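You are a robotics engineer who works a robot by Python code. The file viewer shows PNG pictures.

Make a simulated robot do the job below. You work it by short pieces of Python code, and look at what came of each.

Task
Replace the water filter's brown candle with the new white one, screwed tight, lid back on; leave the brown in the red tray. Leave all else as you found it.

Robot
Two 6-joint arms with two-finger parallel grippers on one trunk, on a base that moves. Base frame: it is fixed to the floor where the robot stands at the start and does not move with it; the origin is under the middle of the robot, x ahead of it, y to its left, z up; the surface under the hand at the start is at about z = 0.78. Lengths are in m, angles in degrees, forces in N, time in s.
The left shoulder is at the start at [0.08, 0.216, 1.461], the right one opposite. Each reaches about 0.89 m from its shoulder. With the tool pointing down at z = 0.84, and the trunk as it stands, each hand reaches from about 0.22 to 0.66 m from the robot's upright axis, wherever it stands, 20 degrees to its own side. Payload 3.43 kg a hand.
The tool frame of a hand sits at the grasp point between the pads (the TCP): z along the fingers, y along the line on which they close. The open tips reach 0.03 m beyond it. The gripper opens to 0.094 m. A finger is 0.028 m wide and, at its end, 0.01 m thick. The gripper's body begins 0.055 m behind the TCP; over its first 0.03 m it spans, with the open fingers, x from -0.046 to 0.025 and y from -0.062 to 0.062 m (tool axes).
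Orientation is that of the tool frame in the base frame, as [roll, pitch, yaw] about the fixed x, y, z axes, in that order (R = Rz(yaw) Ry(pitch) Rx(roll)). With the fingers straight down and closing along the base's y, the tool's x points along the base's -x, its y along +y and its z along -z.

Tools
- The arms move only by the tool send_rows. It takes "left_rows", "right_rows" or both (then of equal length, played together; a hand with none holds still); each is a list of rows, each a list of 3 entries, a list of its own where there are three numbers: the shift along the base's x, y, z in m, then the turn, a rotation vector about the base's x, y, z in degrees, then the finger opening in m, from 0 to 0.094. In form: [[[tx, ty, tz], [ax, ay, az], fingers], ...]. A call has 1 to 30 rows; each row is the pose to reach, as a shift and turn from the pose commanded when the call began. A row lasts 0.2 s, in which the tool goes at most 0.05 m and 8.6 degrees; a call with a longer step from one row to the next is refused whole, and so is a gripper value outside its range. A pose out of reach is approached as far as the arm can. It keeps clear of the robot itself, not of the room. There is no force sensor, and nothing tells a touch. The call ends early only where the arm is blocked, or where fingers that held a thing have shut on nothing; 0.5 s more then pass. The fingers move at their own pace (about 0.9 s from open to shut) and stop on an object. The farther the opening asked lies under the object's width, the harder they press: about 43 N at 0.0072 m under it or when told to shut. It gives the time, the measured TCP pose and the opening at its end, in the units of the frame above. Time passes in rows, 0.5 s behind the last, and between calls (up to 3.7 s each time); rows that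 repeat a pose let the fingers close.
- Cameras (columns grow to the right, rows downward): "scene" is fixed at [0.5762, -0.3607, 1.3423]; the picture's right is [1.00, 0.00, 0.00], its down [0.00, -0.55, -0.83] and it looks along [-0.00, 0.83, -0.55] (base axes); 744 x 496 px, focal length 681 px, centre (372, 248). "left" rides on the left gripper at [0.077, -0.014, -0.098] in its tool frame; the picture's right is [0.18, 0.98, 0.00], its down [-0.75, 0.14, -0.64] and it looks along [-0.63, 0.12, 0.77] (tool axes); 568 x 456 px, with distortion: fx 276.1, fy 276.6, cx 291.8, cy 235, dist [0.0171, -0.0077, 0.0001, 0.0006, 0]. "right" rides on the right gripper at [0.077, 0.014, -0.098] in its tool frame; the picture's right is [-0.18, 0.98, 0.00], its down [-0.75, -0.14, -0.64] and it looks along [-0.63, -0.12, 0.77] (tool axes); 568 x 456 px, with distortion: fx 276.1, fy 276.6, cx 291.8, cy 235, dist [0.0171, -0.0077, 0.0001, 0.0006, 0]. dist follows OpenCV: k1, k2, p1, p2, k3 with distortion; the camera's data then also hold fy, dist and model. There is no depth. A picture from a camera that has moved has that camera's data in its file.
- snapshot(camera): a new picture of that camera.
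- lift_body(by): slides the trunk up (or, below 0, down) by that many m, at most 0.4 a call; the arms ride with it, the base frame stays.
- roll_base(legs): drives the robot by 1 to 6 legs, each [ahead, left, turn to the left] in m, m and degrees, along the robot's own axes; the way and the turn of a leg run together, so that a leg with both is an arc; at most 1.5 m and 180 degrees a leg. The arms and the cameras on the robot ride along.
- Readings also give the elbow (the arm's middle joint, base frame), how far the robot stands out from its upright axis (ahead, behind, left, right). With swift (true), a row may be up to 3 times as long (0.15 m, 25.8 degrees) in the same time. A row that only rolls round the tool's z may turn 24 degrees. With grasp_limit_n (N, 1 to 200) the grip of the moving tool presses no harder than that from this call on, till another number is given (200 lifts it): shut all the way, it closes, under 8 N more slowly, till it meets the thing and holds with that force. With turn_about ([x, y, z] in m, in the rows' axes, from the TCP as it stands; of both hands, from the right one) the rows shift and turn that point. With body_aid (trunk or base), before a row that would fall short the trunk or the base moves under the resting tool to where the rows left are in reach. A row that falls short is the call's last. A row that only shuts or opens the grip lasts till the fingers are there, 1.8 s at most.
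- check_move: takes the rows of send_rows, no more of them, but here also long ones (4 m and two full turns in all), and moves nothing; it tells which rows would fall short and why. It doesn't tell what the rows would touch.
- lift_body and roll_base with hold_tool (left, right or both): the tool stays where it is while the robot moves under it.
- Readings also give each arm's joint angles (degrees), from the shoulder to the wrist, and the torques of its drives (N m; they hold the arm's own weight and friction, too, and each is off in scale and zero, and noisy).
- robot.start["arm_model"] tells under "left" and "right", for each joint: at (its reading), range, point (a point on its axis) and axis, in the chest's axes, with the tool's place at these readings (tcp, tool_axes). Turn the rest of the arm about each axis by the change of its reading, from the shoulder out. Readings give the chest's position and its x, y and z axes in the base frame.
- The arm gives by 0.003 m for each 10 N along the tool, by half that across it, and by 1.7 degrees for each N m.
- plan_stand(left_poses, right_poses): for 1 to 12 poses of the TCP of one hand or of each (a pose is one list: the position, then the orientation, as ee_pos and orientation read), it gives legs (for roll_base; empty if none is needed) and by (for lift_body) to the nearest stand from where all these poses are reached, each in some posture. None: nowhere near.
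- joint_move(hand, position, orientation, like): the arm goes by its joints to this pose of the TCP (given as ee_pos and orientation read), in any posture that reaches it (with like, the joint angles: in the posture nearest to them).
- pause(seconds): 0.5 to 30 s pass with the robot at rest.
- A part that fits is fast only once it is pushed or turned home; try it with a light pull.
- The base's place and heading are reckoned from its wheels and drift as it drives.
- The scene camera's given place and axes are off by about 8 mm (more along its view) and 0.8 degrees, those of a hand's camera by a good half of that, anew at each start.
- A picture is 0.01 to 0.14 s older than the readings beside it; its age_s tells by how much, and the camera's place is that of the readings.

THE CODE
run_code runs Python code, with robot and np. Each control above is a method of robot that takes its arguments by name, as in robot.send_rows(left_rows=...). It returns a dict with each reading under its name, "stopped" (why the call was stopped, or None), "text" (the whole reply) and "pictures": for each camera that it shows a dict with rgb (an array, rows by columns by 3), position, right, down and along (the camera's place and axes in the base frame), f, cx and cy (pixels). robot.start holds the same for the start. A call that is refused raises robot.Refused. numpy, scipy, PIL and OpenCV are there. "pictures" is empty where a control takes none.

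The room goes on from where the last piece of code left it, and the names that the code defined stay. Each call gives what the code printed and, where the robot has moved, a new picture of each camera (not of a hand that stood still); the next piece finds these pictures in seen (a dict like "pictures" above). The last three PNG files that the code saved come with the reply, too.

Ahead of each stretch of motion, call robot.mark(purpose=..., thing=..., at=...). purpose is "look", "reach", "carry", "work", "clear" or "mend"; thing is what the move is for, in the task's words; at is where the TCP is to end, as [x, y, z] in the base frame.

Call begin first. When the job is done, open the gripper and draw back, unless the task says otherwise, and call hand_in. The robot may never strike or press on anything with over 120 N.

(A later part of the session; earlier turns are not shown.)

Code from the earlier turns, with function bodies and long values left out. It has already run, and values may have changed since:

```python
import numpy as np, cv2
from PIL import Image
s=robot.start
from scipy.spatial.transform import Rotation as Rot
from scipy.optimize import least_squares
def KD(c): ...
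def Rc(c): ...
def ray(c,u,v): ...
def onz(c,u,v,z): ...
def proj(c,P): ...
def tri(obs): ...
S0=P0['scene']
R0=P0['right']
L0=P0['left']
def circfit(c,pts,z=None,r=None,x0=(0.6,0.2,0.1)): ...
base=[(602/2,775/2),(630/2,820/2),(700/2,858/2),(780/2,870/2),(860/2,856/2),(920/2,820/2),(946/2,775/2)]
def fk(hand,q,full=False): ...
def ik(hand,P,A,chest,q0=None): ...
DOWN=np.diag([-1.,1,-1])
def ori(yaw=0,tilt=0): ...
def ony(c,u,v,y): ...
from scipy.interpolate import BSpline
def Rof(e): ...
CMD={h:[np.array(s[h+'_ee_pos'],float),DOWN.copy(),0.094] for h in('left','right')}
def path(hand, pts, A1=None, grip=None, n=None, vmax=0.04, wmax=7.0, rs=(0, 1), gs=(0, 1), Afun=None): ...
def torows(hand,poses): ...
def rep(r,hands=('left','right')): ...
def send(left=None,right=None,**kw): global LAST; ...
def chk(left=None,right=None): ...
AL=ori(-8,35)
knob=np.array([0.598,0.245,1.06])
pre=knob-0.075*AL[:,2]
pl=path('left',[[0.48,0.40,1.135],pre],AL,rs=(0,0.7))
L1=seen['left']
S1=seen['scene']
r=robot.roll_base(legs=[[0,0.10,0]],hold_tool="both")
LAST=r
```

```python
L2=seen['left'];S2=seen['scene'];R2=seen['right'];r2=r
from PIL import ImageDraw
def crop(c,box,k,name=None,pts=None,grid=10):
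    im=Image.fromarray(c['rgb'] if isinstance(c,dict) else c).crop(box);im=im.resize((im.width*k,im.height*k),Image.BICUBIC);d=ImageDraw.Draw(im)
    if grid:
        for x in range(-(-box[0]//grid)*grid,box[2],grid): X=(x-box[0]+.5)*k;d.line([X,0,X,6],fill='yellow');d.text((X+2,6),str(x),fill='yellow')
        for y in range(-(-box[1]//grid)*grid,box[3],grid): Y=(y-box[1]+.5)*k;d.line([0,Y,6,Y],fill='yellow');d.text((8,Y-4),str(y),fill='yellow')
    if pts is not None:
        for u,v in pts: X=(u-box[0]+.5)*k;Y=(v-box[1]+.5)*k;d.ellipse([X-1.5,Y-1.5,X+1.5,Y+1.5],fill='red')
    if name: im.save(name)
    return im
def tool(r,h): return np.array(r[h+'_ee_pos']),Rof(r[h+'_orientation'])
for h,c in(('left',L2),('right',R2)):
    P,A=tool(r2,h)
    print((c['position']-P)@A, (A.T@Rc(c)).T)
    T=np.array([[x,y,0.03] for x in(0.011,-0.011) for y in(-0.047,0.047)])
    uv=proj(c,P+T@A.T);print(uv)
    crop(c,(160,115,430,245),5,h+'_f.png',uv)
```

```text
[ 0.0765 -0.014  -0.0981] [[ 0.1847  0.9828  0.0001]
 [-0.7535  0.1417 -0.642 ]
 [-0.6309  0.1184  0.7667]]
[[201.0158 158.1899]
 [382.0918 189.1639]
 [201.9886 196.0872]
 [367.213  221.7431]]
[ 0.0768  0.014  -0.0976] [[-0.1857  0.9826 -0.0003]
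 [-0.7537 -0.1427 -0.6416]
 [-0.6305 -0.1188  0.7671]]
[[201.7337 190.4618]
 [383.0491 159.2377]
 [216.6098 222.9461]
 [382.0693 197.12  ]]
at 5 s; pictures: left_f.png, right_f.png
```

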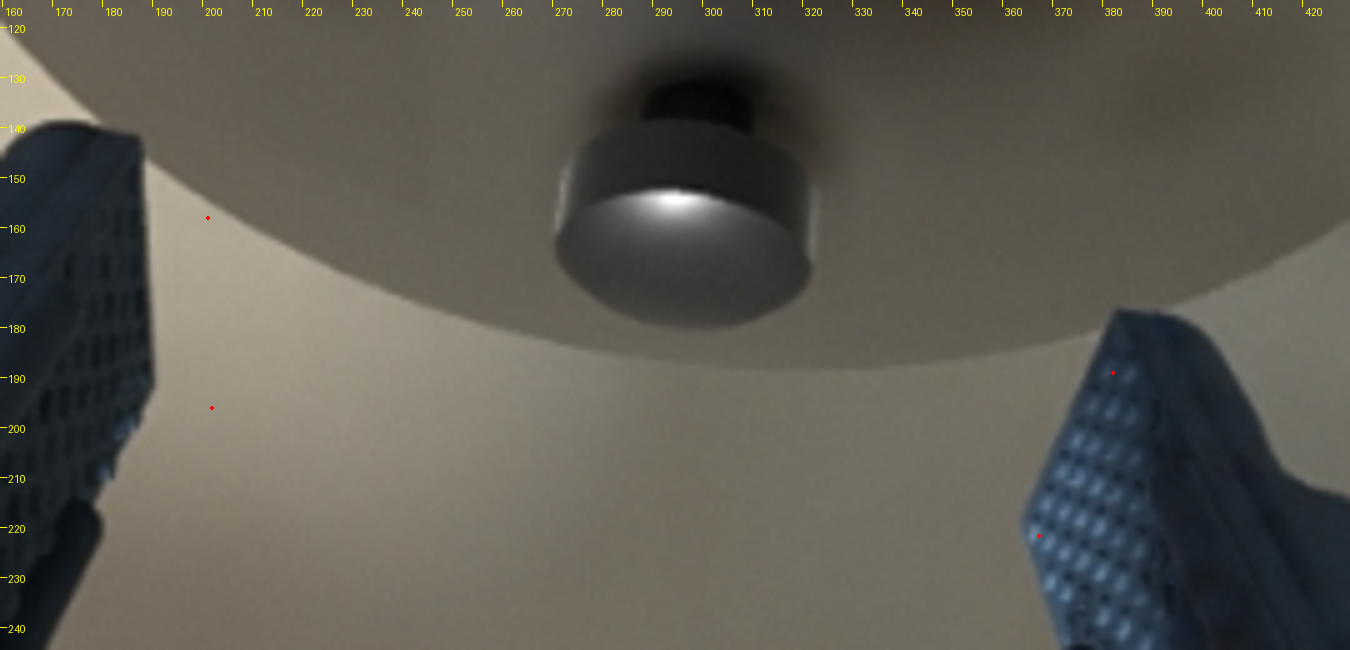

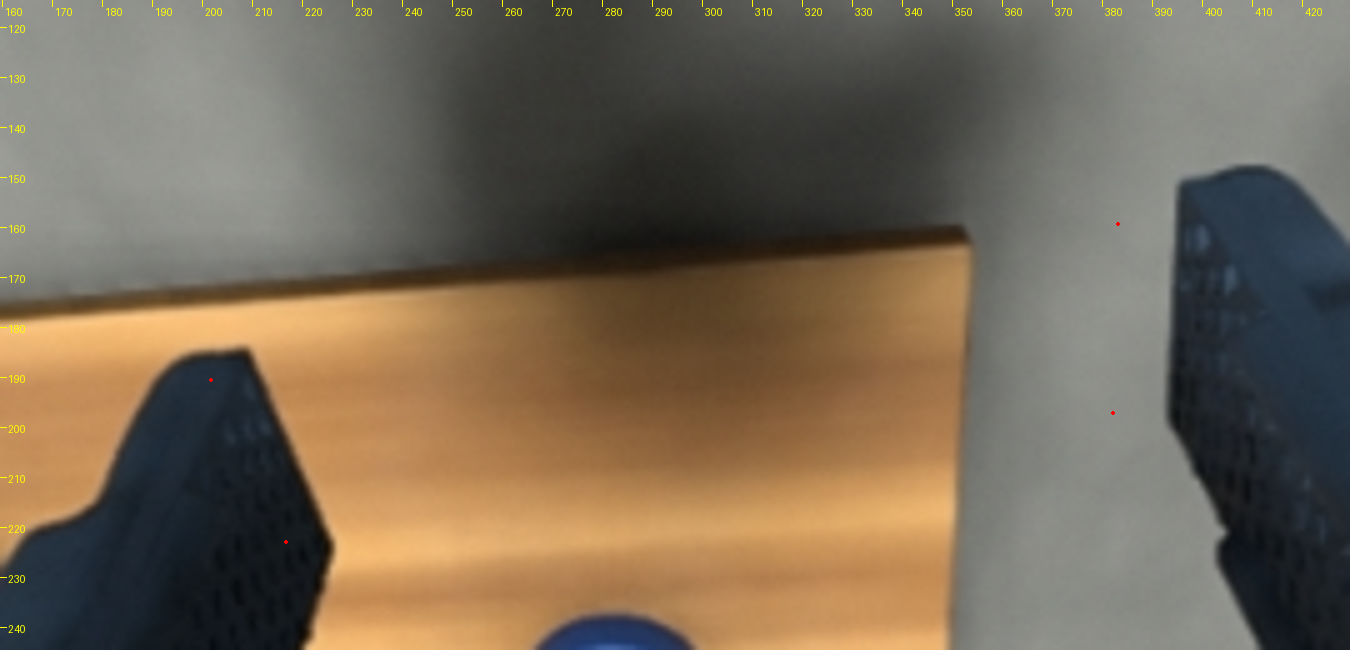

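```python
NOM={'left':(np.array([0.077,-0.014,-0.098]),Rot.from_matrix(np.array([[0.184,0.983,0],[-0.7536,0.1411,-0.642],[-0.631,0.1181,0.7667]]).T).as_matrix()),
     'right':(np.array([0.077,0.014,-0.098]),Rot.from_matrix(np.array([[-0.184,0.983,0],[-0.7536,-0.1411,-0.642],[-0.631,-0.1181,0.7667]]).T).as_matrix())}
def mk(c,p,R):
    d=dict(c);d['position']=p;d['right'],d['down'],d['along']=R.T;return d
def blob(c,u,v,r=17):
    g=c['rgb'].astype(float).mean(2);x0,y0=int(u)-r,int(v)-r+4
    w=g[y0:y0+2*r-7,x0:x0+2*r+1];bg=np.median(np.r_[w[0],w[-1],w[:,0],w[:,-1]]);m=(w<(bg+np.percentile(w,5))/2).astype(np.uint8)
    cs,_=cv2.findContours(m,cv2.RETR_EXTERNAL,cv2.CHAIN_APPROX_NONE);cc=cv2.convexHull(max(cs,key=len));M=cv2.moments(cc)
    return x0+M['m10']/M['m00'],y0+M['m01']/M['m00']
tips={'left':[(187.7,141.7),(382.7,176.3),(190.5,193),(363.7,219)],'right':[(209.3,184),(395.3,151),(226.5,224),(393,199)]}
scr={'left':[(84.5,296.7),(185,307.5),(397,330),(474.5,338.7)],'right':[(134.3,336),(205,328),(397,307.5),(487,298)]}
for h,c in(('left',L0),('right',R0)): print([np.round(blob(c,u,v),1) for u,v in scr[h]])
def camT(h,x): return NOM[h][0]+x[:3],Rot.from_rotvec(x[3:6]).as_matrix()@NOM[h][1]
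def f(x):
    xs,zs,y1,y2,w,zt=x[12:];out=[]
    for i,h in enumerate(('left','right')):
        c=mk(L0,*camT(h,x[6*i:6*i+6]))
        out+=list((proj(c,[[a,y,zt] for a in(w,-w) for y in(-0.047,0.047)])-tips[h]).ravel()/0.8)
        out+=list((proj(c,[[xs,y,zs] for y in(-y1,-y2,y2,y1)])-scr[h]).ravel()/0.6)
        out+=list(x[6*i:6*i+3]/0.003)+list(x[6*i+3:6*i+6]/np.radians(0.35))
    return np.r_[out,(w-0.014)/0.001,(zt-0.03)/0.001]
q=least_squares(f,np.r_[np.zeros(12),0.025,-0.06,0.045,0.025,0.014,0.03],x_scale=0.001)
print(q.x,np.degrees(q.x[3:6]),np.degrees(q.x[9:12]));print(q.fun.round(1))
CAL={'left':q.x[:6].copy(),'right':q.x[6:12].copy()}
def cam(h,c,r):
    P,A=tool(r,h);p,R=camT(h,CAL[h]);return mk(c,P+A@p,A@R)
L2c=cam('left',L2,r2);R2c=cam('right',R2,r2);L0c=cam('left',L0,s);R0c=cam('right',R0,s)
print('knob',tri([(L2c,296.3,166),(S2,390.5,147.5)]))
kp=[(270.5,164),(276,157.5),(285,153.5),(296,152.3),(308,155),(317,160.5),(321.8,168),(316,176),(280,175)]
for z in (1.055,1.06,1.065,1.07): print(z,circfit(L2c,kp,z=z,x0=(0.6,0.245,0.017)))
lp=[(129,42),(137,88),(160,119.5),(200,154),(240,173.5),(280,185),(320,188.5),(360,185),(430,158),(470,113),(487,50)]
for z in (1.02,1.025,1.03,1.035): print(z,circfit(L2c,lp,z=z))
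for z in (0.775,0.78,0.785):
  print('baseR',circfit(R0c,[(886/2,345/2),(915/2,282/2),(960/2,228/2),(1040/2,165/2),(1130/2,122/2)],z=z))
  print('baseL',circfit(L0c,[(200/2,182/2),(260/2,185/2),(320/2,207/2),(400/2,272/2),(436/2,340/2)],z=z))
```

```text
[array([ 84.5, 296.9]), array([184.8, 307.9]), array([396.6, 330.4]), array([473.8, 339.3])]
[array([136.3, 335. ]), array([205.2, 328.9]), array([396.5, 307.5]), array([486.9, 297.9])]
[-0.0063  0.0044  0.004  -0.0014 -0.0059 -0.0007 -0.0013 -0.0052  0.0001
  0.0014  0.0033  0.0025  0.024  -0.0631  0.0386  0.0212  0.0136  0.0295] [-0.0785 -0.3375 -0.0375] [0.0789 0.1899 0.1405]
[ 0.1  0.4 -0.1  0.1  0.3 -0.5 -0.3  0.6 -0.   0.3 -0.  -0.4  0.   0.
  0.1 -0.2 -2.1  1.5  1.3 -0.2 -1.  -0.1 -0.2 -0.5 -0.1  0.   0.2  0.4
 -0.4 -0.3  0.1 -0.2 -0.   0.1 -0.2 -0.   0.1  0.2 -0.4 -1.7  0.   0.2
  0.5  0.4 -0.4 -0.5]
knob [0.595  0.2455 1.0649]
1.055 (array([0.6262, 0.2469, 0.019 ]), np.float64(0.0009639271462550461))
1.06 (array([0.6171, 0.2472, 0.018 ]), np.float64(0.0009160610281405343))
1.065 (array([0.608 , 0.2474, 0.0171]), np.float64(0.0008681962840340167))
1.07 (array([0.5989, 0.2477, 0.0161]), np.float64(0.0008203317324943799))
1.02 (array([0.6218, 0.2464, 0.1142]), np.float64(0.00173186495939677))
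1.025 (array([0.6152, 0.2466, 0.11  ]), np.float64(0.0016680492855743329))
1.03 (array([0.6086, 0.2469, 0.1058]), np.float64(0.0016042335737339042))
1.035 (array([0.602 , 0.2471, 0.1016]), np.float64(0.0015404178261362034))
baseR (array([0.6074, 0.2544, 0.1029]), np.float64(0.0002844657829009223))
baseL (array([0.6067, 0.2494, 0.1017]), np.float64(7.138414066822085e-05))
baseR (array([0.6042, 0.2502, 0.1012]), np.float64(0.00027954430960745735))
baseL (array([0.6035, 0.2518, 0.1002]), np.float64(7.032022337201405e-05))
baseR (array([0.601 , 0.246 , 0.0994]), np.float64(0.00027462314441518976))
baseL (array([0.6003, 0.2543, 0.0987]), np.float64(6.925612108553414e-05))
at 5 s; pictures: none, as the robot has not moved
```

```python
P,A=tool(r2,'left')
T=np.array([[x,y,0.0295] for x in(0.0136,-0.0136) for y in(-0.047,0.047)])
uv=proj(S2,P+T@A.T);print(uv)
crop(S2,(305,70,425,180),8,'a.png',uv)
```

```text
[[349.2073 140.6687]
 [365.2564 101.8366]
 [373.9566 125.7292]
 [387.4223  87.9679]]
at 5 s; pictures: a.png
```

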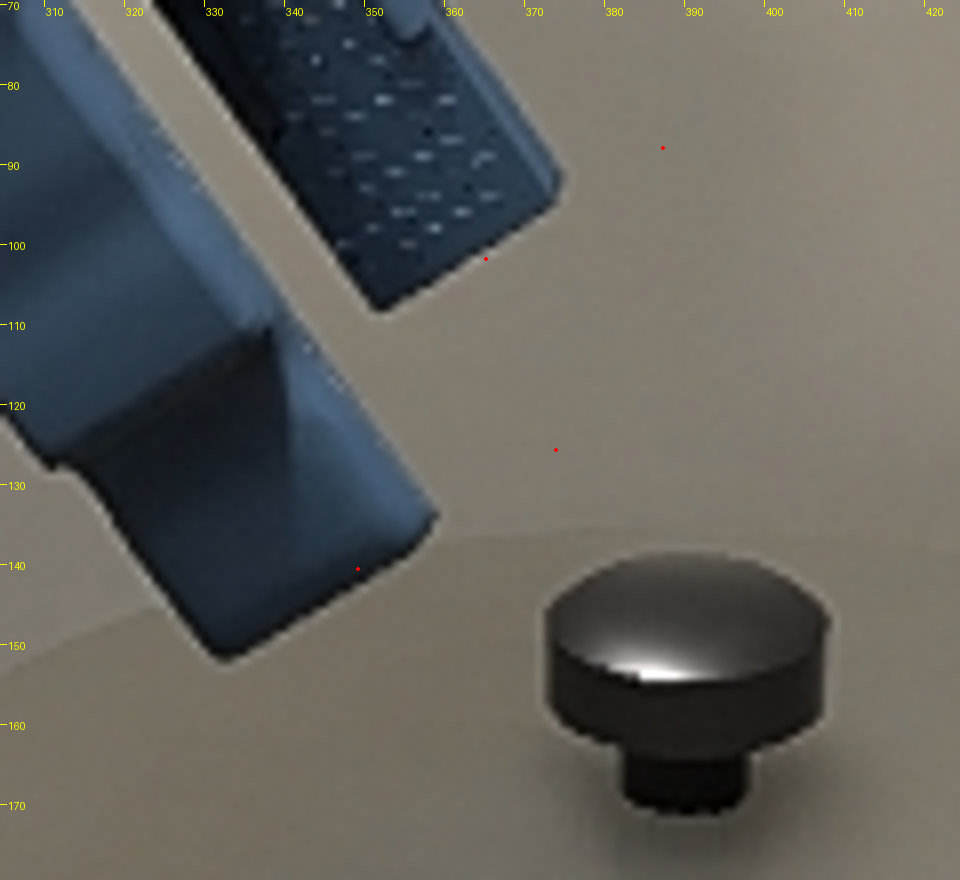

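```python
print(tri([(L2c,296.3,166),(S2,403.9,140.3)]))
for h in('left','right'): CMD[h][0]=np.array(r2[h+'_ee_pos'],float)
knob=np.array([0.6045,0.2475,1.062])
G=knob-0.0200*AL[:,2]-0.003*AL[:,0]
print(G)
robot.mark(purpose="reach",thing="lid of the water filter",at=[float(x) for x in G])
r=send(left=path('left',[G],grip=0.055,n=5))
```

```text
[0.6052 0.2475 1.0657]
[0.5956 0.2488 1.0801]
t 6.7 stopped None chest [-0.0001, 0.0969, 1.4602]
left [0.5954, 0.25, 1.0836] [-180.0, 35.1, 172.0] open 0.0554 | cmd [0.5956 0.2488 1.0801] 
  q [-6.4, 12.2, 0.0, 109.8, 1.0, -87.0, -1.3] tau [-1.02, 13.09, 0.53, 6.43, 0.03, 0.55, -0.05]
at 7 s; pictures: scene, left
```

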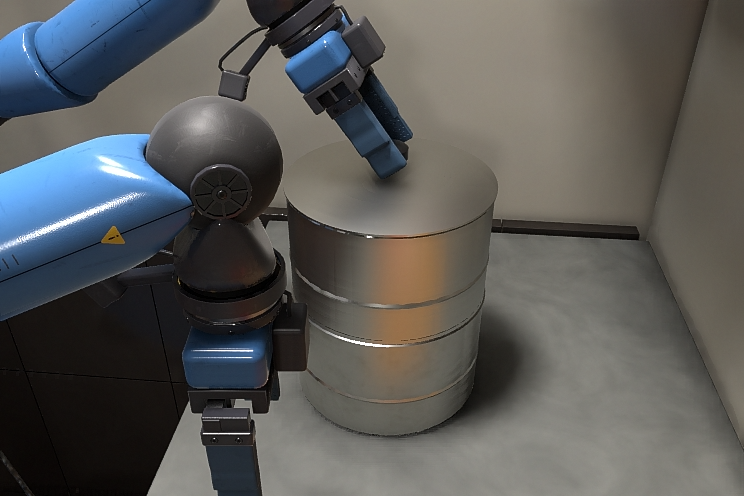

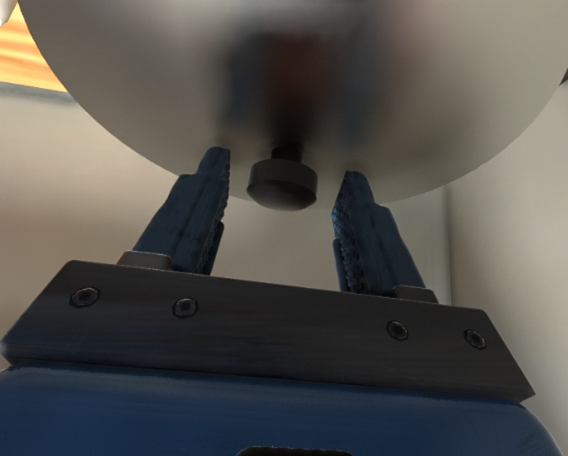

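```python
L3=seen['left'];r3=r;L3c=cam('left',L3,r3)
def circ(c,z,rad,n=24): 
    t=np.linspace(0,2*np.pi,n,endpoint=False);return np.c_[c[0]+rad*np.cos(t),c[1]+rad*np.sin(t),np.full(n,z)]
P,A=tool(r3,'left')
T=np.array([[x,y,0.0295] for x in(0.0136,-0.0136) for y in(-0.0277,0.0277)])
crop(L3c,(200,120,380,240),6,'a.png',np.r_[proj(L3c,circ(knob,1.067,0.0167)),proj(L3c,P+T@A.T)])
print((knob-P)@A)
```

```text
[ 0.0048 -0.0012  0.0231]
at 7 s; pictures: a.png
```

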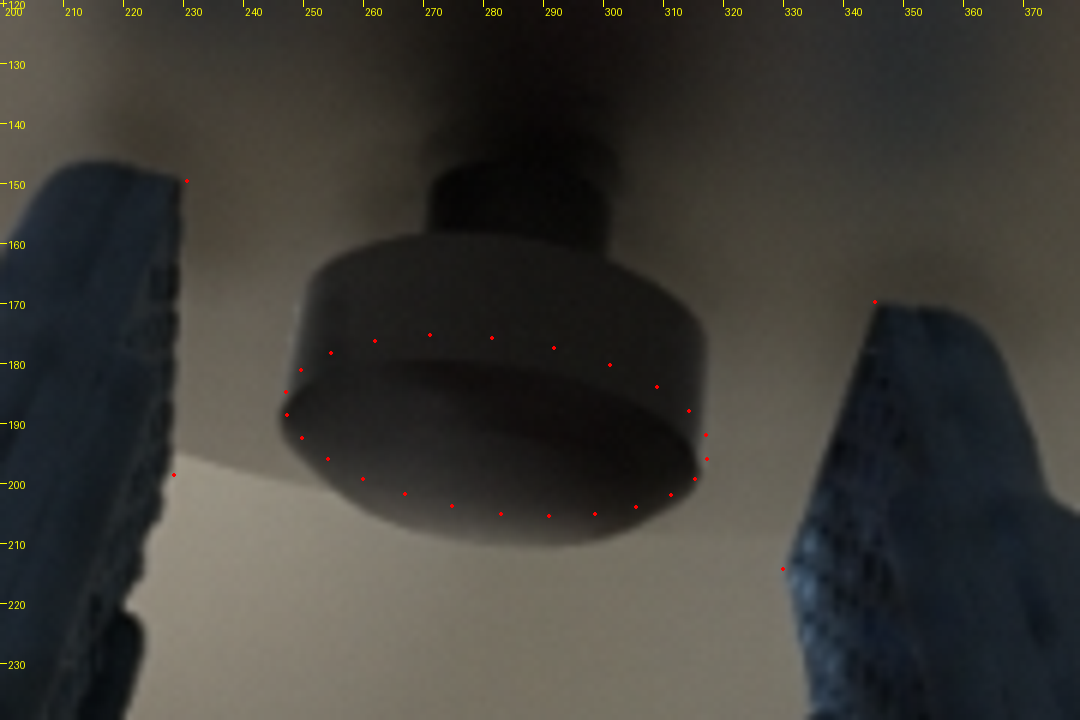

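```python
robot.mark(purpose="reach",thing="lid of the water filter",at=[float(x) for x in G])
r=send(left=[[CMD['left'][0],AL,0.0]])
r4=r;LIDG=CMD['left'][0].copy()
L4=r['pictures'].get('left');S4=r['pictures'].get('scene')
print(r['pictures'].keys())
if 0.027<r['left_opening']<0.037:
    PARK=np.array([0.45,0.435,1.11])
    pl=path('left',[LIDG+[0,0,0.045],LIDG+[-0.005,0.007,0.062],PARK],vmax=0.032)
    t=chk(left=pl)
    if 'every row' in t:
        robot.mark(purpose="carry",thing="lid of the water filter",at=[float(x) for x in PARK])
        r=send(left=pl)
```

```text
t 8.1 stopped None chest [0.0003, 0.0969, 1.4602]
left [0.5953, 0.2495, 1.0831] [-179.9, 35.1, 171.9] open 0.0332 | cmd [0.5956 0.2488 1.0801] 
  q [-6.4, 12.1, 0.0, 109.8, 1.0, -87.0, -1.3] tau [-0.47, 13.78, 0.49, 7.3, -0.02, 0.81, -0.07]
dict_keys([])
every row is in reach
t 11.0 stopped None chest [0.0003, 0.0972, 1.4602]
left [0.451, 0.4335, 1.1135] [-179.8, 34.8, 171.9] open 0.0332 | cmd [0.45  0.435 1.11 ] 
  q [28.8, -1.3, 0.0, 133.0, 20.6, -101.7, -27.1] tau [-1.32, 9.11, 0.47, 6.66, 0.36, 0.79, -0.05]
at 11 s; pictures: scene, left
```

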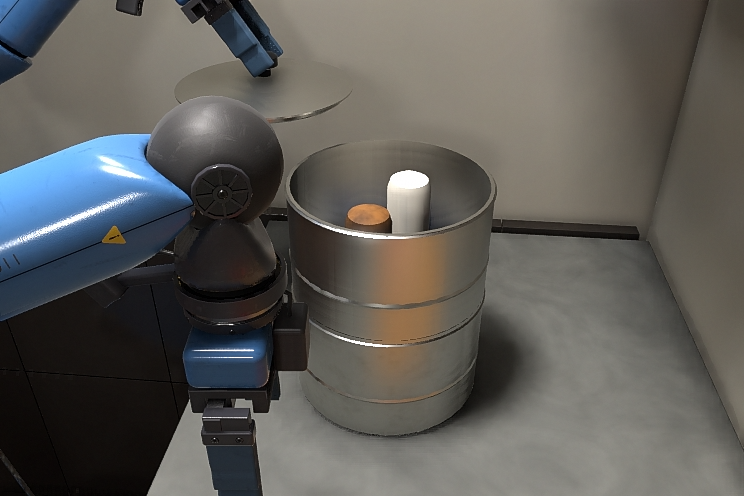

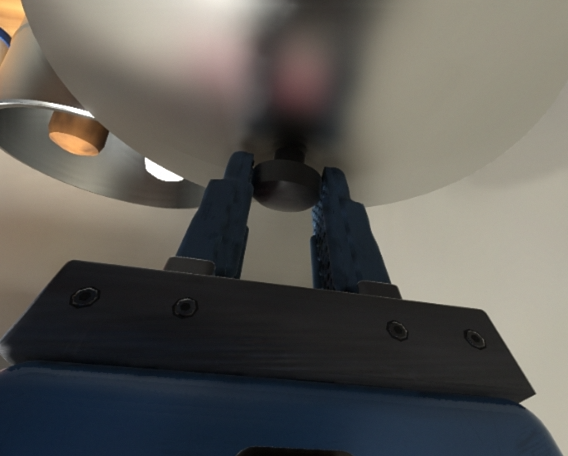

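```python
L5=seen['left'];S5=seen['scene'];r5=r;L5c=cam('left',L5,r5)
crop(S5,(280,130,505,250),6,'a.png')
crop(L5,(0,85,210,220),6,'b.png')
crop(S5,(170,0,360,130),6,'c.png')
```

```text
at 11 s; pictures: a.png, b.png, c.png
```

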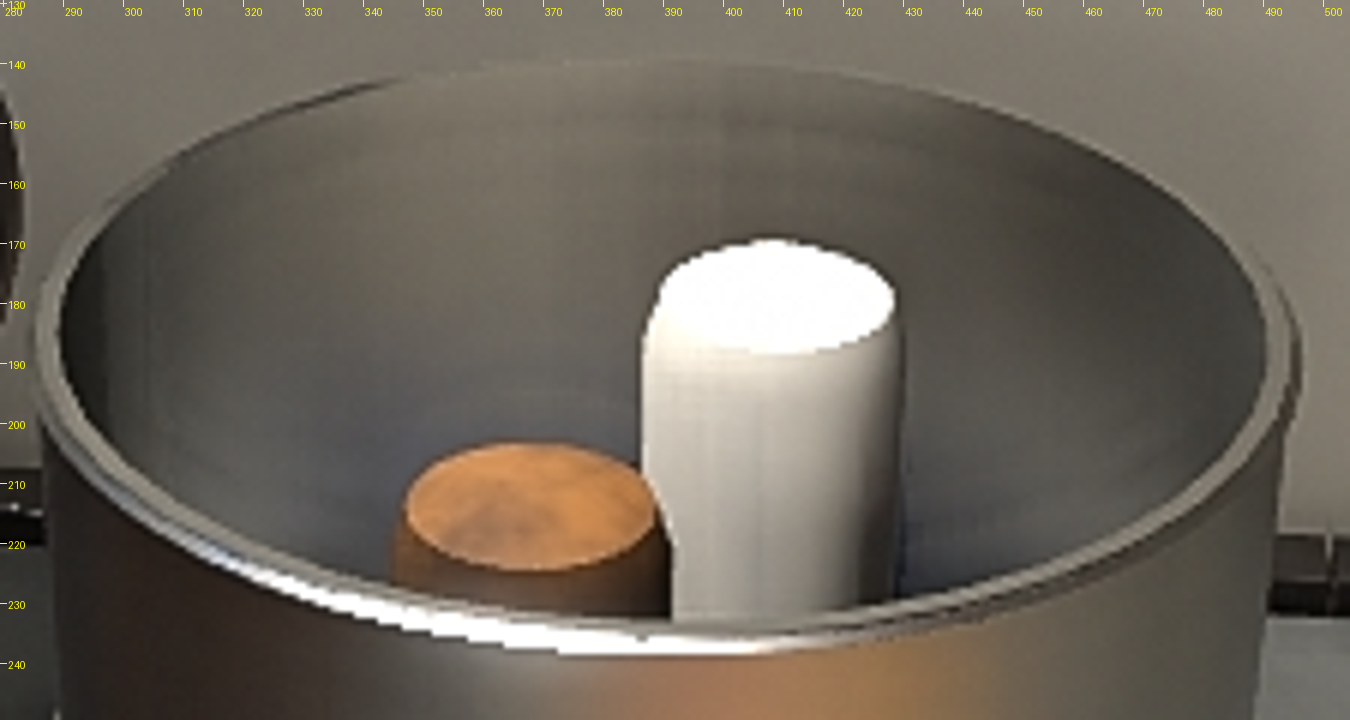

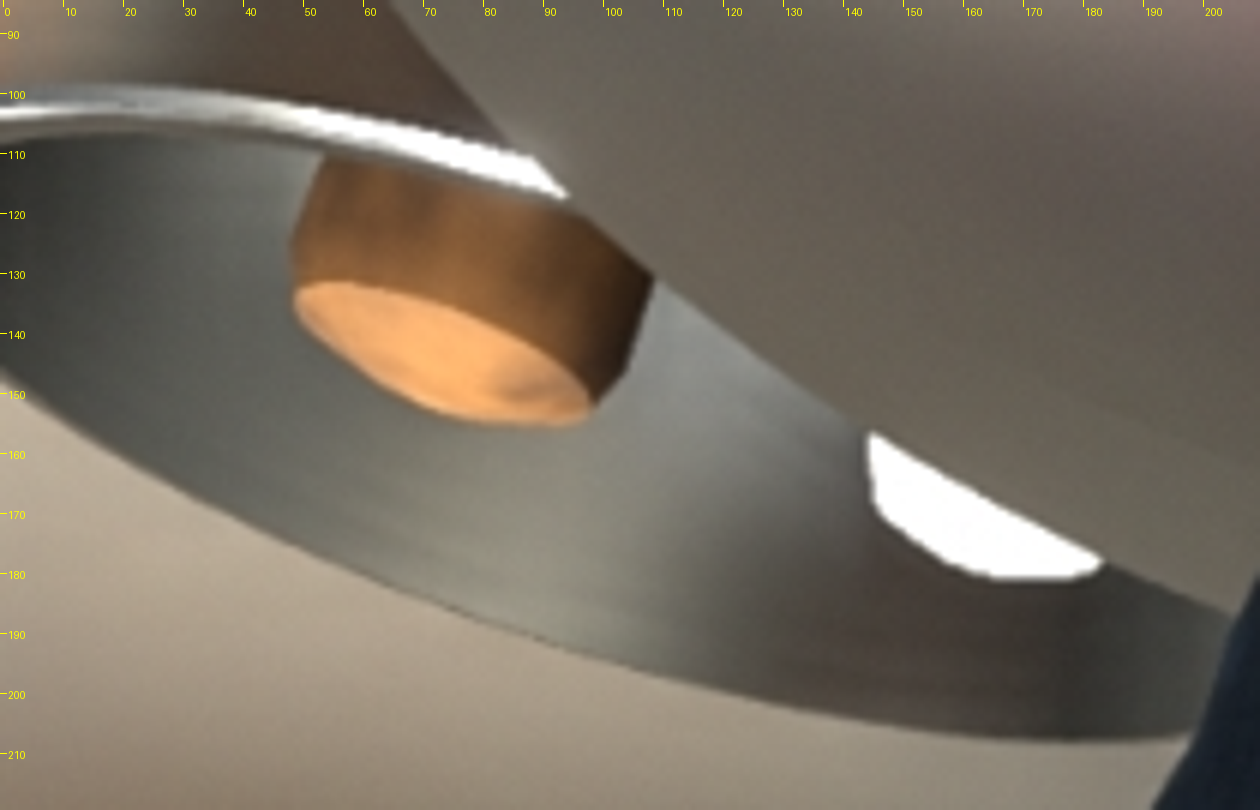

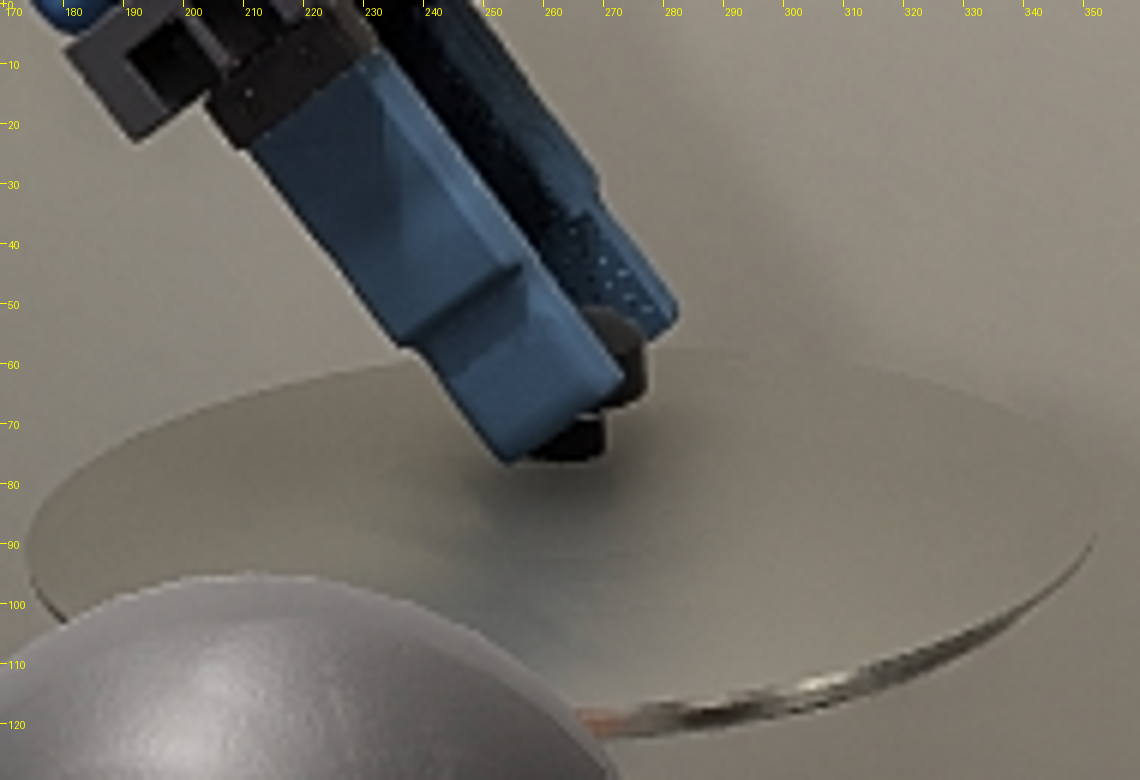

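```python
rimS=[(289.5,184),(297,169),(318,154),(340,145.5),(450,150.5),(475,164),(490.5,187),(480,208),(460,221),(430,230),(395,233.3),(360,231),(330,223),(305,210)]
rimL=[(5,107.5),(25,106.5),(50,109.5),(90,118),(0,147),(30,166.5),(70,185),(110,198),(150,206),(180,208)]
bS=[(347,214),(352,207),(368,203),(383,207),(389,214),(384,220.5),(368,224.5),(353,221)]
bL=[(48.5,134),(55,131.3),(70,133.5),(85,140),(98.5,152),(92,155.3),(78,154.5),(62,148)]
wS=[(389.5,178),(396,172),(408,169.3),(421,172),(428.6,179),(422,185.7),(410,188.2)]
bR=[(886/2,345/2),(915/2,282/2),(960/2,228/2),(1040/2,165/2),(1130/2,122/2)]
Rs0=Rot.from_matrix(Rc(S0)).as_matrix()
def sc(x,c=S0): return mk(c,S0['position']+x[:3],Rot.from_rotvec(x[3:6]).as_matrix()@Rs0)
def cres(c,pts,cx,cy,z,rad): return [(np.linalg.norm(onz(c,u,v,z)[:2]-[cx,cy])-rad) for u,v in pts]
def f(x):
    c=sc(x);fx,fy,zr,ri,rb,bx,by,bz,br,wx,wy=x[6:];o=[]
    P,A=tool(r2,'left');o+=list((proj(c,P+np.array([[0.0136,0.047,0.0295],[-0.0136,0.047,0.0295]])@A.T)-[(352,108.7),(374,94.5)]).ravel())
    P,A=tool(r5,'left');o+=list((proj(c,P+np.array([[-0.0136,0.0166,0.0295]])@A.T)-[(281.8,54)]).ravel())
    o+=list((proj(c,[fx,fy,1.067])-[390.4,147.3]).ravel())
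    o+=[(fx-0.6045)/0.0015,(fy-0.2478)/0.001,(rb-0.1005)/0.0015]
    o+=list(np.array(cres(c,base,fx,fy,0.78,rb)+cres(c,rimS,fx,fy,zr,ri)+cres(c,bS,bx,by,bz,br)+cres(c,wS,wx,wy,bz,br))/0.0015)
    o+=list(np.array(cres(L5c,rimL,fx,fy,zr,ri)+cres(L5c,bL,bx,by,bz,br))/0.004)
    return np.r_[o,x[:3]/0.007,x[3:6]/np.radians(0.6)]
q=least_squares(f,np.r_[np.zeros(6),0.604,0.248,1.03,0.097,0.1,0.585,0.21,1.02,0.02,0.62,0.285],x_scale=0.001)
print(q.x);print(q.fun.round(1));SX=q.x[:6]
```

```text
[ 0.008   0.0049  0.0001  0.0084 -0.0025 -0.007   0.605   0.2465  1.0311
  0.0984  0.1025  0.5833  0.21    1.0149  0.0204  0.6264  0.2831]
[ 0.   1.   0.1  1.3 -0.2 -0.7  0.1  0.3  0.4 -1.3  1.4  0.7  0.8 -0.7
 -0.9 -0.3  0.8  1.   0.4 -0.3 -0.6  0.4 -0.5 -0.8  0.2 -0.1  0.2  0.2
  0.2  0.4 -0.1 -0.  -0.3 -0.3  0.1 -0.7 -0.1 -0.2  0.  -0.4  0.1 -0.2
  0.8 -0.   0.  -0.1  0.7 -0.2 -0.2 -0.3 -0.1  0.3  0.5  1.   0.9  0.1
 -0.4 -0.3  0.   0.5  0.4  0.1 -0.2  0.7  0.4  1.1  0.7  0.   0.8 -0.2
 -0.7]
at 11 s; pictures: none, as the robot has not moved
```

```python
F=np.array([0.605,0.247]);B=np.array([0.5833,0.2105,1.015])
CH=np.array(r5['chest position'])
print(r5['right_ee_pos'],CMD['right'])
pr=path('right',[[0.60,0.01,1.105],[B[0],B[1],1.08]],ori(-125),grip=0.064,wmax=8.3)
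print(len(pr));chk(right=pr)
q0=None
for p,A,g in pr:
    q0,e=ik('right',p,A,CH,q0);print(p,round(np.linalg.norm(p[:2]-F),3),q0,e)
```

```text
[0.4973, -0.0031, 0.9659] [array([ 0.4973, -0.0031,  0.9674]), array([[-1.,  0.,  0.],
       [ 0.,  1.,  0.],
       [ 0.,  0., -1.]]), 0.094]
21
every row is in reach
[ 0.4984 -0.003   0.9688] 0.272 [ -15.4   13.3    0.    93.7   -0.  -107.    16.2] 0.0
[ 0.5016 -0.0025  0.9732] 0.27 [ -15.4   13.9    0.    93.6   -0.  -107.6   18.4] 0.0
[ 0.507  -0.0014  0.9804] 0.267 [ -15.3   15.     0.    93.4   -0.  -108.5   22.1] 0.0
[0.5144 0.0007 0.9903] 0.262 [ -15.3   16.6    0.    93.    -0.  -109.6   27.4] 0.0
[0.5239 0.0043 1.003 ] 0.256 [ -15.5   18.6    0.    92.4   -0.  -111.    34.4] 0.0
[0.5346 0.0103 1.0173] 0.247 [ -15.8   21.1    0.    91.3   -0.  -112.4   42.6] 0.0
[0.5449 0.0184 1.031 ] 0.236 [ -16.4   23.5    0.    90.    -0.  -113.6   51.1] 0.0
[0.5544 0.0289 1.0437] 0.224 [ -17.3   26.     0.    88.4   -0.  -114.4   59.9] 0.0
[0.5629 0.0416 1.0548] 0.21 [ -18.4   28.4    0.    86.5   -0.  -115.    68.9] 0.0
[0.57   0.0565 1.0642] 0.194 [ -19.7   30.7    0.    84.4   -0.  -115.    78.2] 0.5
[0.5757 0.073  1.0715] 0.176 [ -21.1   32.9    0.    82.1   -0.  -115.    87.6] 0.0
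[0.5799 0.0907 1.077 ] 0.158 [ -22.7   34.9    0.    79.6   -0.  -114.5   97.1] 0.0
[0.5828 0.109  1.0807] 0.14 [ -24.4   36.7    0.    77.    -0.  -113.7  106.7] 0.0
[0.5846 0.1278 1.0829] 0.121 [ -26.    38.4    0.    74.2   -0.  -112.7  116.3] 0.0
[0.5855 0.1467 1.0838] 0.102 [ -27.7   40.1    0.    71.3   -0.  -111.5  125.9] 0.0
[0.5856 0.1656 1.0836] 0.084 [ -29.3   41.7    0.    68.3   -0.  -110.   135.4] 0.0
[0.5851 0.1818 1.0828] 0.068 [ -30.7   43.2    0.    65.4   -0.  -108.6  143.6] 0.0
[0.5845 0.1944 1.0818] 0.056 [ -31.8   44.3    0.    63.1   -0.  -107.4  150. ] 0.0
[0.5839 0.2033 1.0808] 0.049 [ -32.6   45.1    0.    61.4   -0.  -106.5  154.5] 0.0
[0.5834 0.2087 1.0802] 0.044 [ -33.    45.6    0.    60.3   -0.  -106.   157.3] 0.0
[0.5833 0.2105 1.08  ] 0.042 [ -33.2   45.8    0.    59.9   -0.  -105.8  158.2] 0.0
at 11 s; pictures: scene
```

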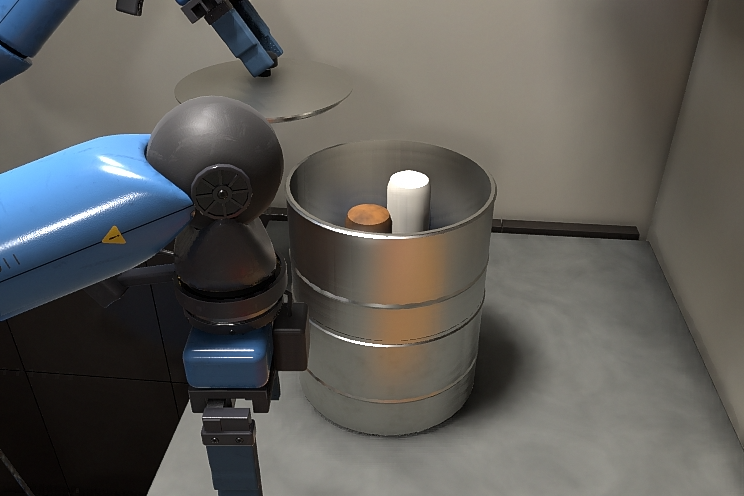

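```python
pr=path('right',[[0.612,0.01,1.105],[B[0],B[1],1.08]],ori(-125),grip=0.064,wmax=8.3)
robot.mark(purpose="reach",thing="brown candle",at=[float(B[0]),float(B[1]),1.08])
r=send(right=pr);r6=r
```

```text
t 15.9 stopped None chest [0.0003, 0.0972, 1.4602]
right [0.5853, 0.2104, 1.0796] [-179.9, 0.1, 54.9] open 0.064 | cmd [0.5833 0.2105 1.08  ] 
  q [-33.2, 46.2, 0.0, 59.0, 0.1, -105.3, 158.2] tau [0.46, 20.45, 1.5, 7.18, -0.21, -0.03, -0.01]
at 16 s; pictures: scene, right
```

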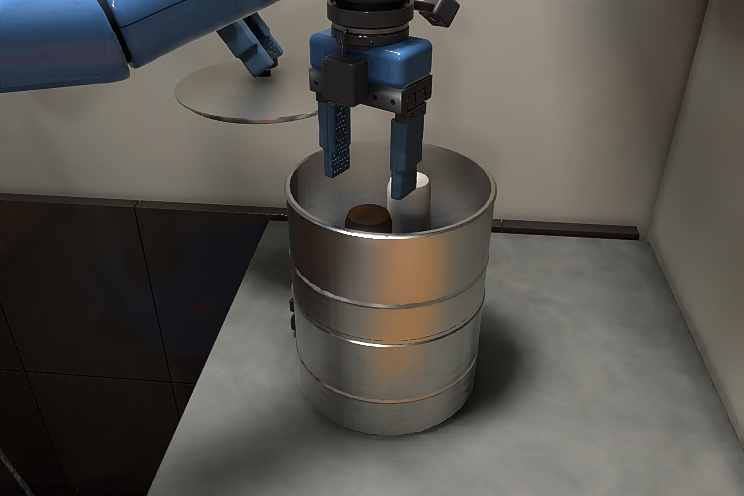

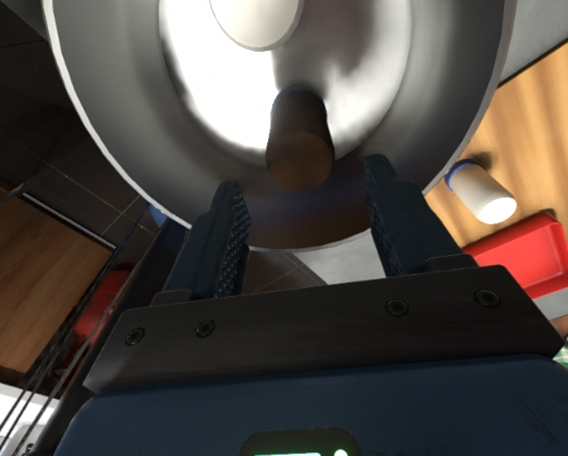

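```python
R6=seen['right'];S6=seen['scene'];R6c=cam('right',R6,r6);S6c=sc(SX,S6)
def gam(c,g=0.5): return (255*(c['rgb']/255.)**g).astype(np.uint8)
def tipsW(r,h='right'):
    P,A=tool(r,h);o=r[h+'_opening']/2
    return P+np.array([[x,y,0.0295] for x in(0.0136,-0.0136) for y in(-o,o)])@A.T
crop(gam(R6),(215,70,395,235),6,'a.png',np.r_[proj(R6c,circ(B,B[2],0.0204)),proj(R6c,tipsW(r6))])
crop(gam(S6,.7),(310,140,440,245),8,'b.png',np.r_[proj(S6c,circ(B,B[2],0.0204)),proj(S6c,tipsW(r6))])
crop(R6,(430,140,568,310),6,'c.png')
```

```text
at 16 s; pictures: a.png, b.png, c.png
```

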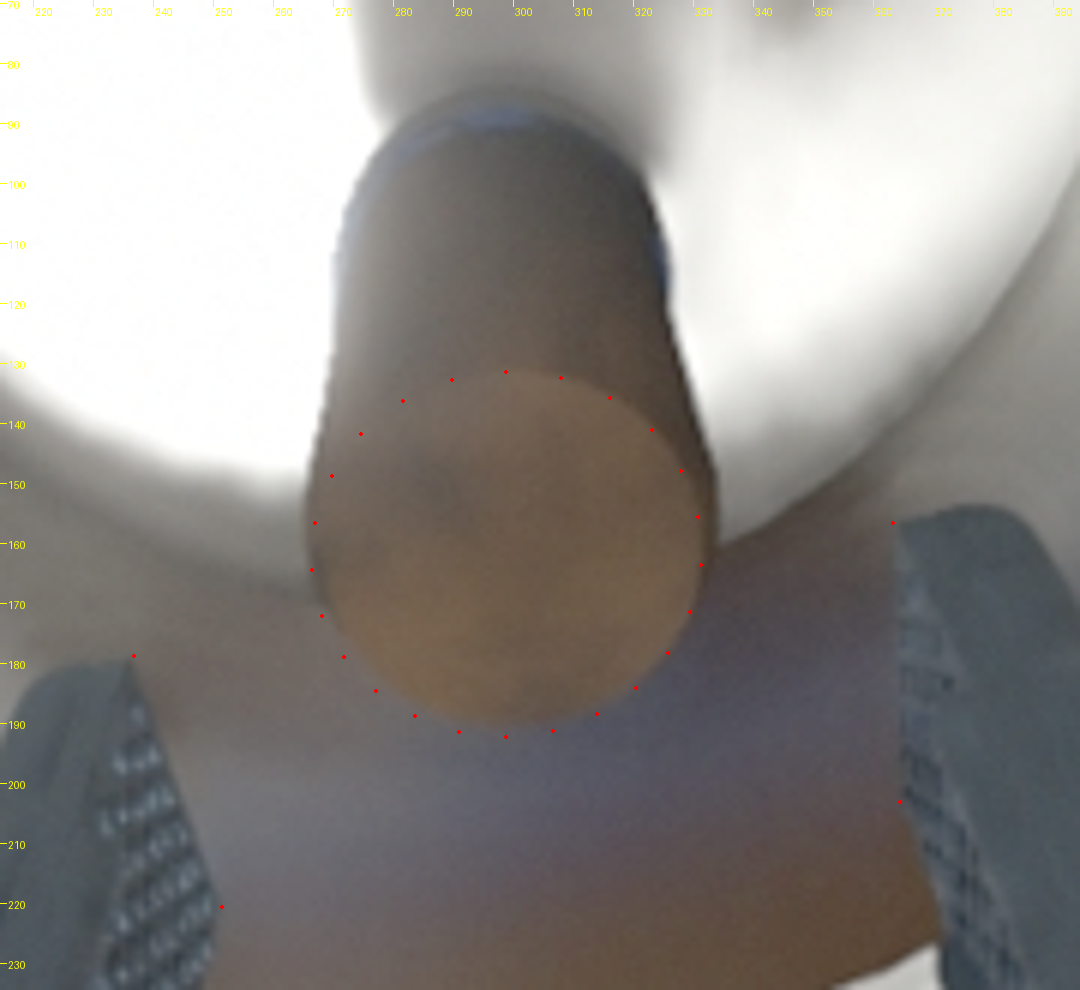

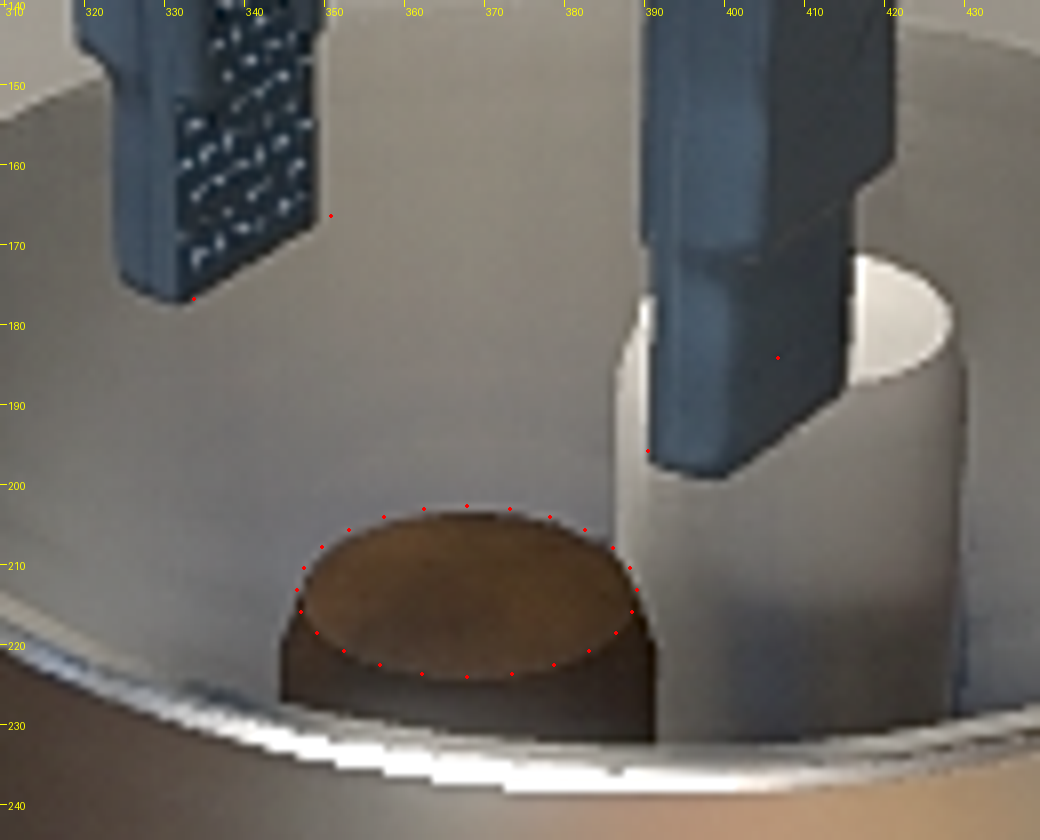

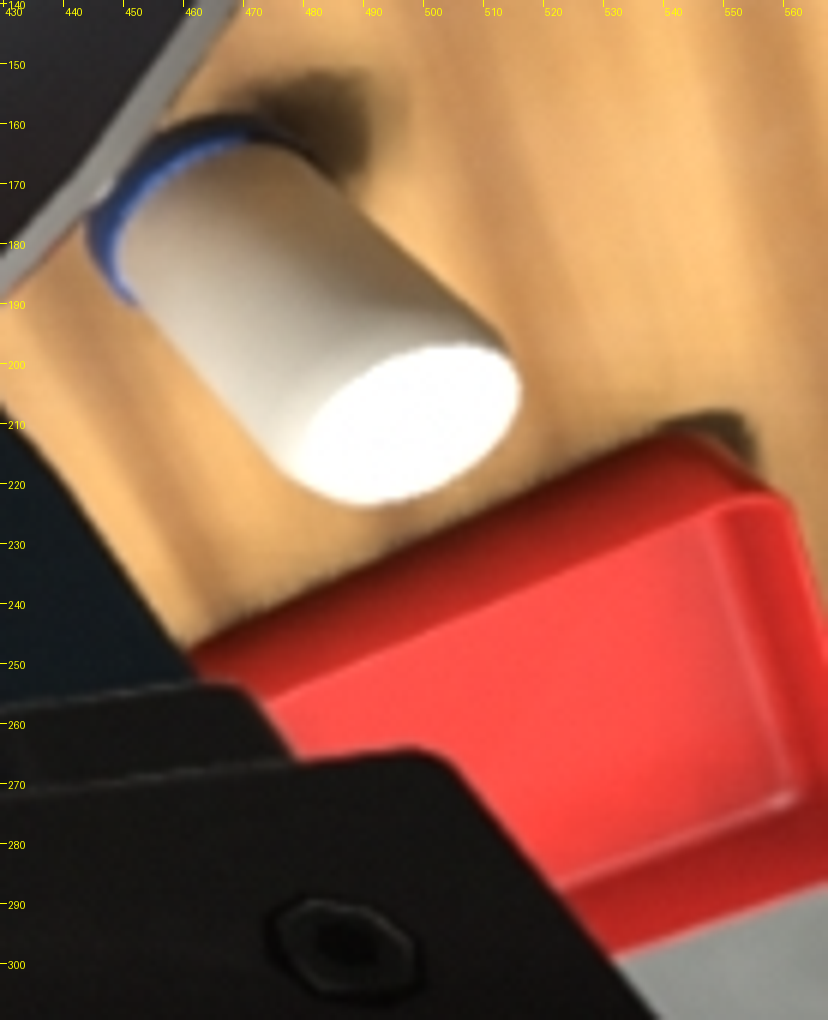

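```python
T=CMD['right'][0]+[-0.0012,0.0004,-0.075]
robot.mark(purpose="reach",thing="brown candle",at=[0.584,0.211,1.005])
r=send(right=path('right',[T],grip=0.057,n=5));r7=r
R7=robot.snapshot(camera='right')['pictures']['right'];R7c=cam('right',R7,r7)
P,A=tool(r7,'right')
crop(gam(R7),(200,110,420,300),5,'a.png',np.r_[proj(R7c,circ(P,1.015,0.020)),proj(R7c,tipsW(r7)),proj(R7c,circ(P,0.93,0.0245))])
```

```text
t 17.9 stopped None chest [0.0004, 0.0972, 1.4602]
right [0.5819, 0.2108, 1.0059] [179.8, 0.0, 55.0] open 0.0582 | cmd [0.5821 0.2109 1.005 ] 
  q [-33.4, 44.7, 0.0, 48.6, -0.2, -93.3, 158.4] tau [0.44, 20.6, 1.03, 7.82, -0.12, 0.03, 0.04]
at 18 s; pictures: scene, right, a.png
```

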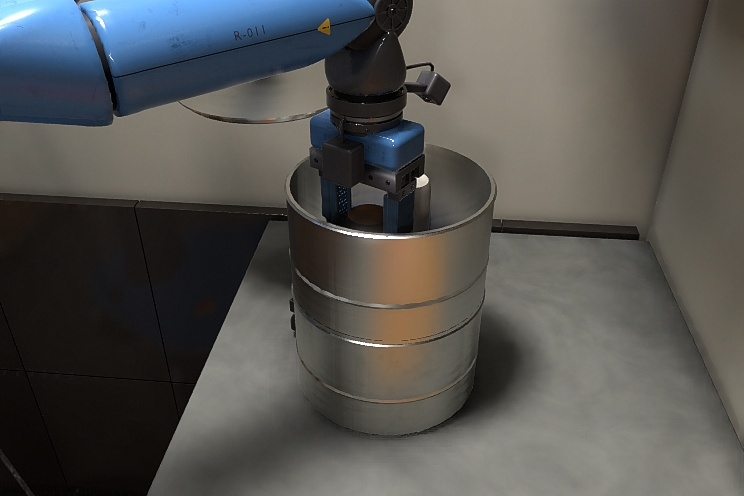

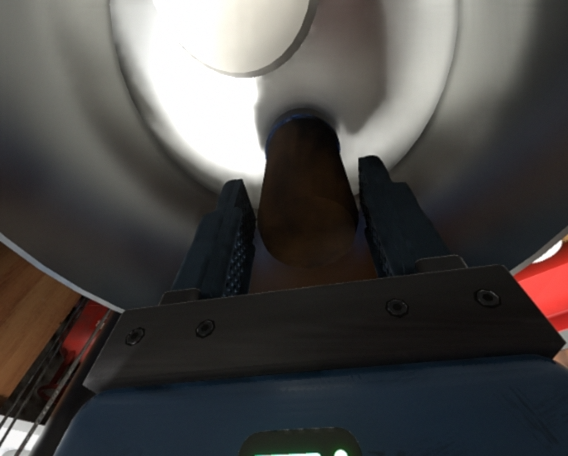

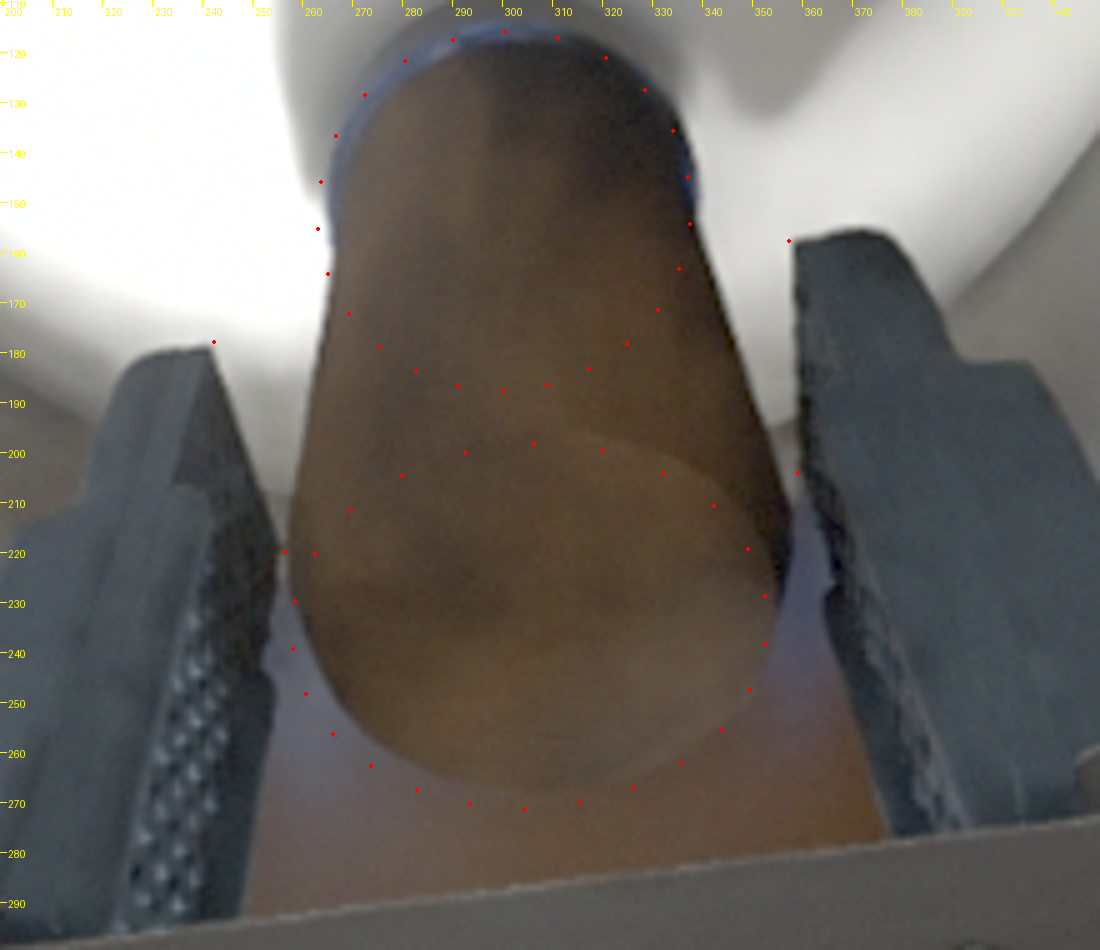

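```python
T=CMD['right'][0]+[0.0017,0.0005,0]
robot.mark(purpose="reach",thing="brown candle",at=[0.584,0.211,1.005])
r=send(right=[[T,ori(-125),0.052],[T,ori(-125),0.0]]);r8=r
R8=robot.snapshot(camera='right')['pictures']['right']
AX=T.copy()
def turn(y0,y1,dz=0,step=16,g=0.0):
    P0=CMD['right'][0];n=max(2,int(np.ceil(abs(y1-y0)/step))+1)
    w=np.ones(n);w[0]=w[-1]=0.5;u=np.cumsum(w)/w.sum()
    return [[P0+[0,0,dz*a],ori(y0+(y1-y0)*a),g] for a in u]
if 0.038<r['right_opening']<0.05:
    robot.mark(purpose="work",thing="brown candle",at=[0.584,0.211,1.006])
    r=send(right=turn(-125,-75,dz=0.0004,step=12));r9=r
```

```text
t 19.1 stopped None chest [0.0003, 0.0961, 1.4605]
right [0.5831, 0.2103, 1.0063] [179.8, 0.0, 55.0] open 0.0452 | cmd [0.5838 0.2114 1.005 ] 
  q [-33.4, 45.0, 0.0, 48.1, -0.2, -93.0, 158.4] tau [-1.05, 19.67, 0.49, 6.98, 0.13, -0.18, 0.04]
t 20.7 stopped None chest [-0.0001, 0.0965, 1.4605]
right [0.5832, 0.2102, 1.0066] [179.8, 0.0, 105.2] open 0.0452 | cmd [0.5838 0.2114 1.0054] 
  q [-33.3, 44.9, 0.0, 48.3, 0.0, -93.0, 108.1] tau [-0.06, 17.73, 0.63, 5.36, -0.1, -0.32, 0.07]
at 21 s; pictures: scene, right
```

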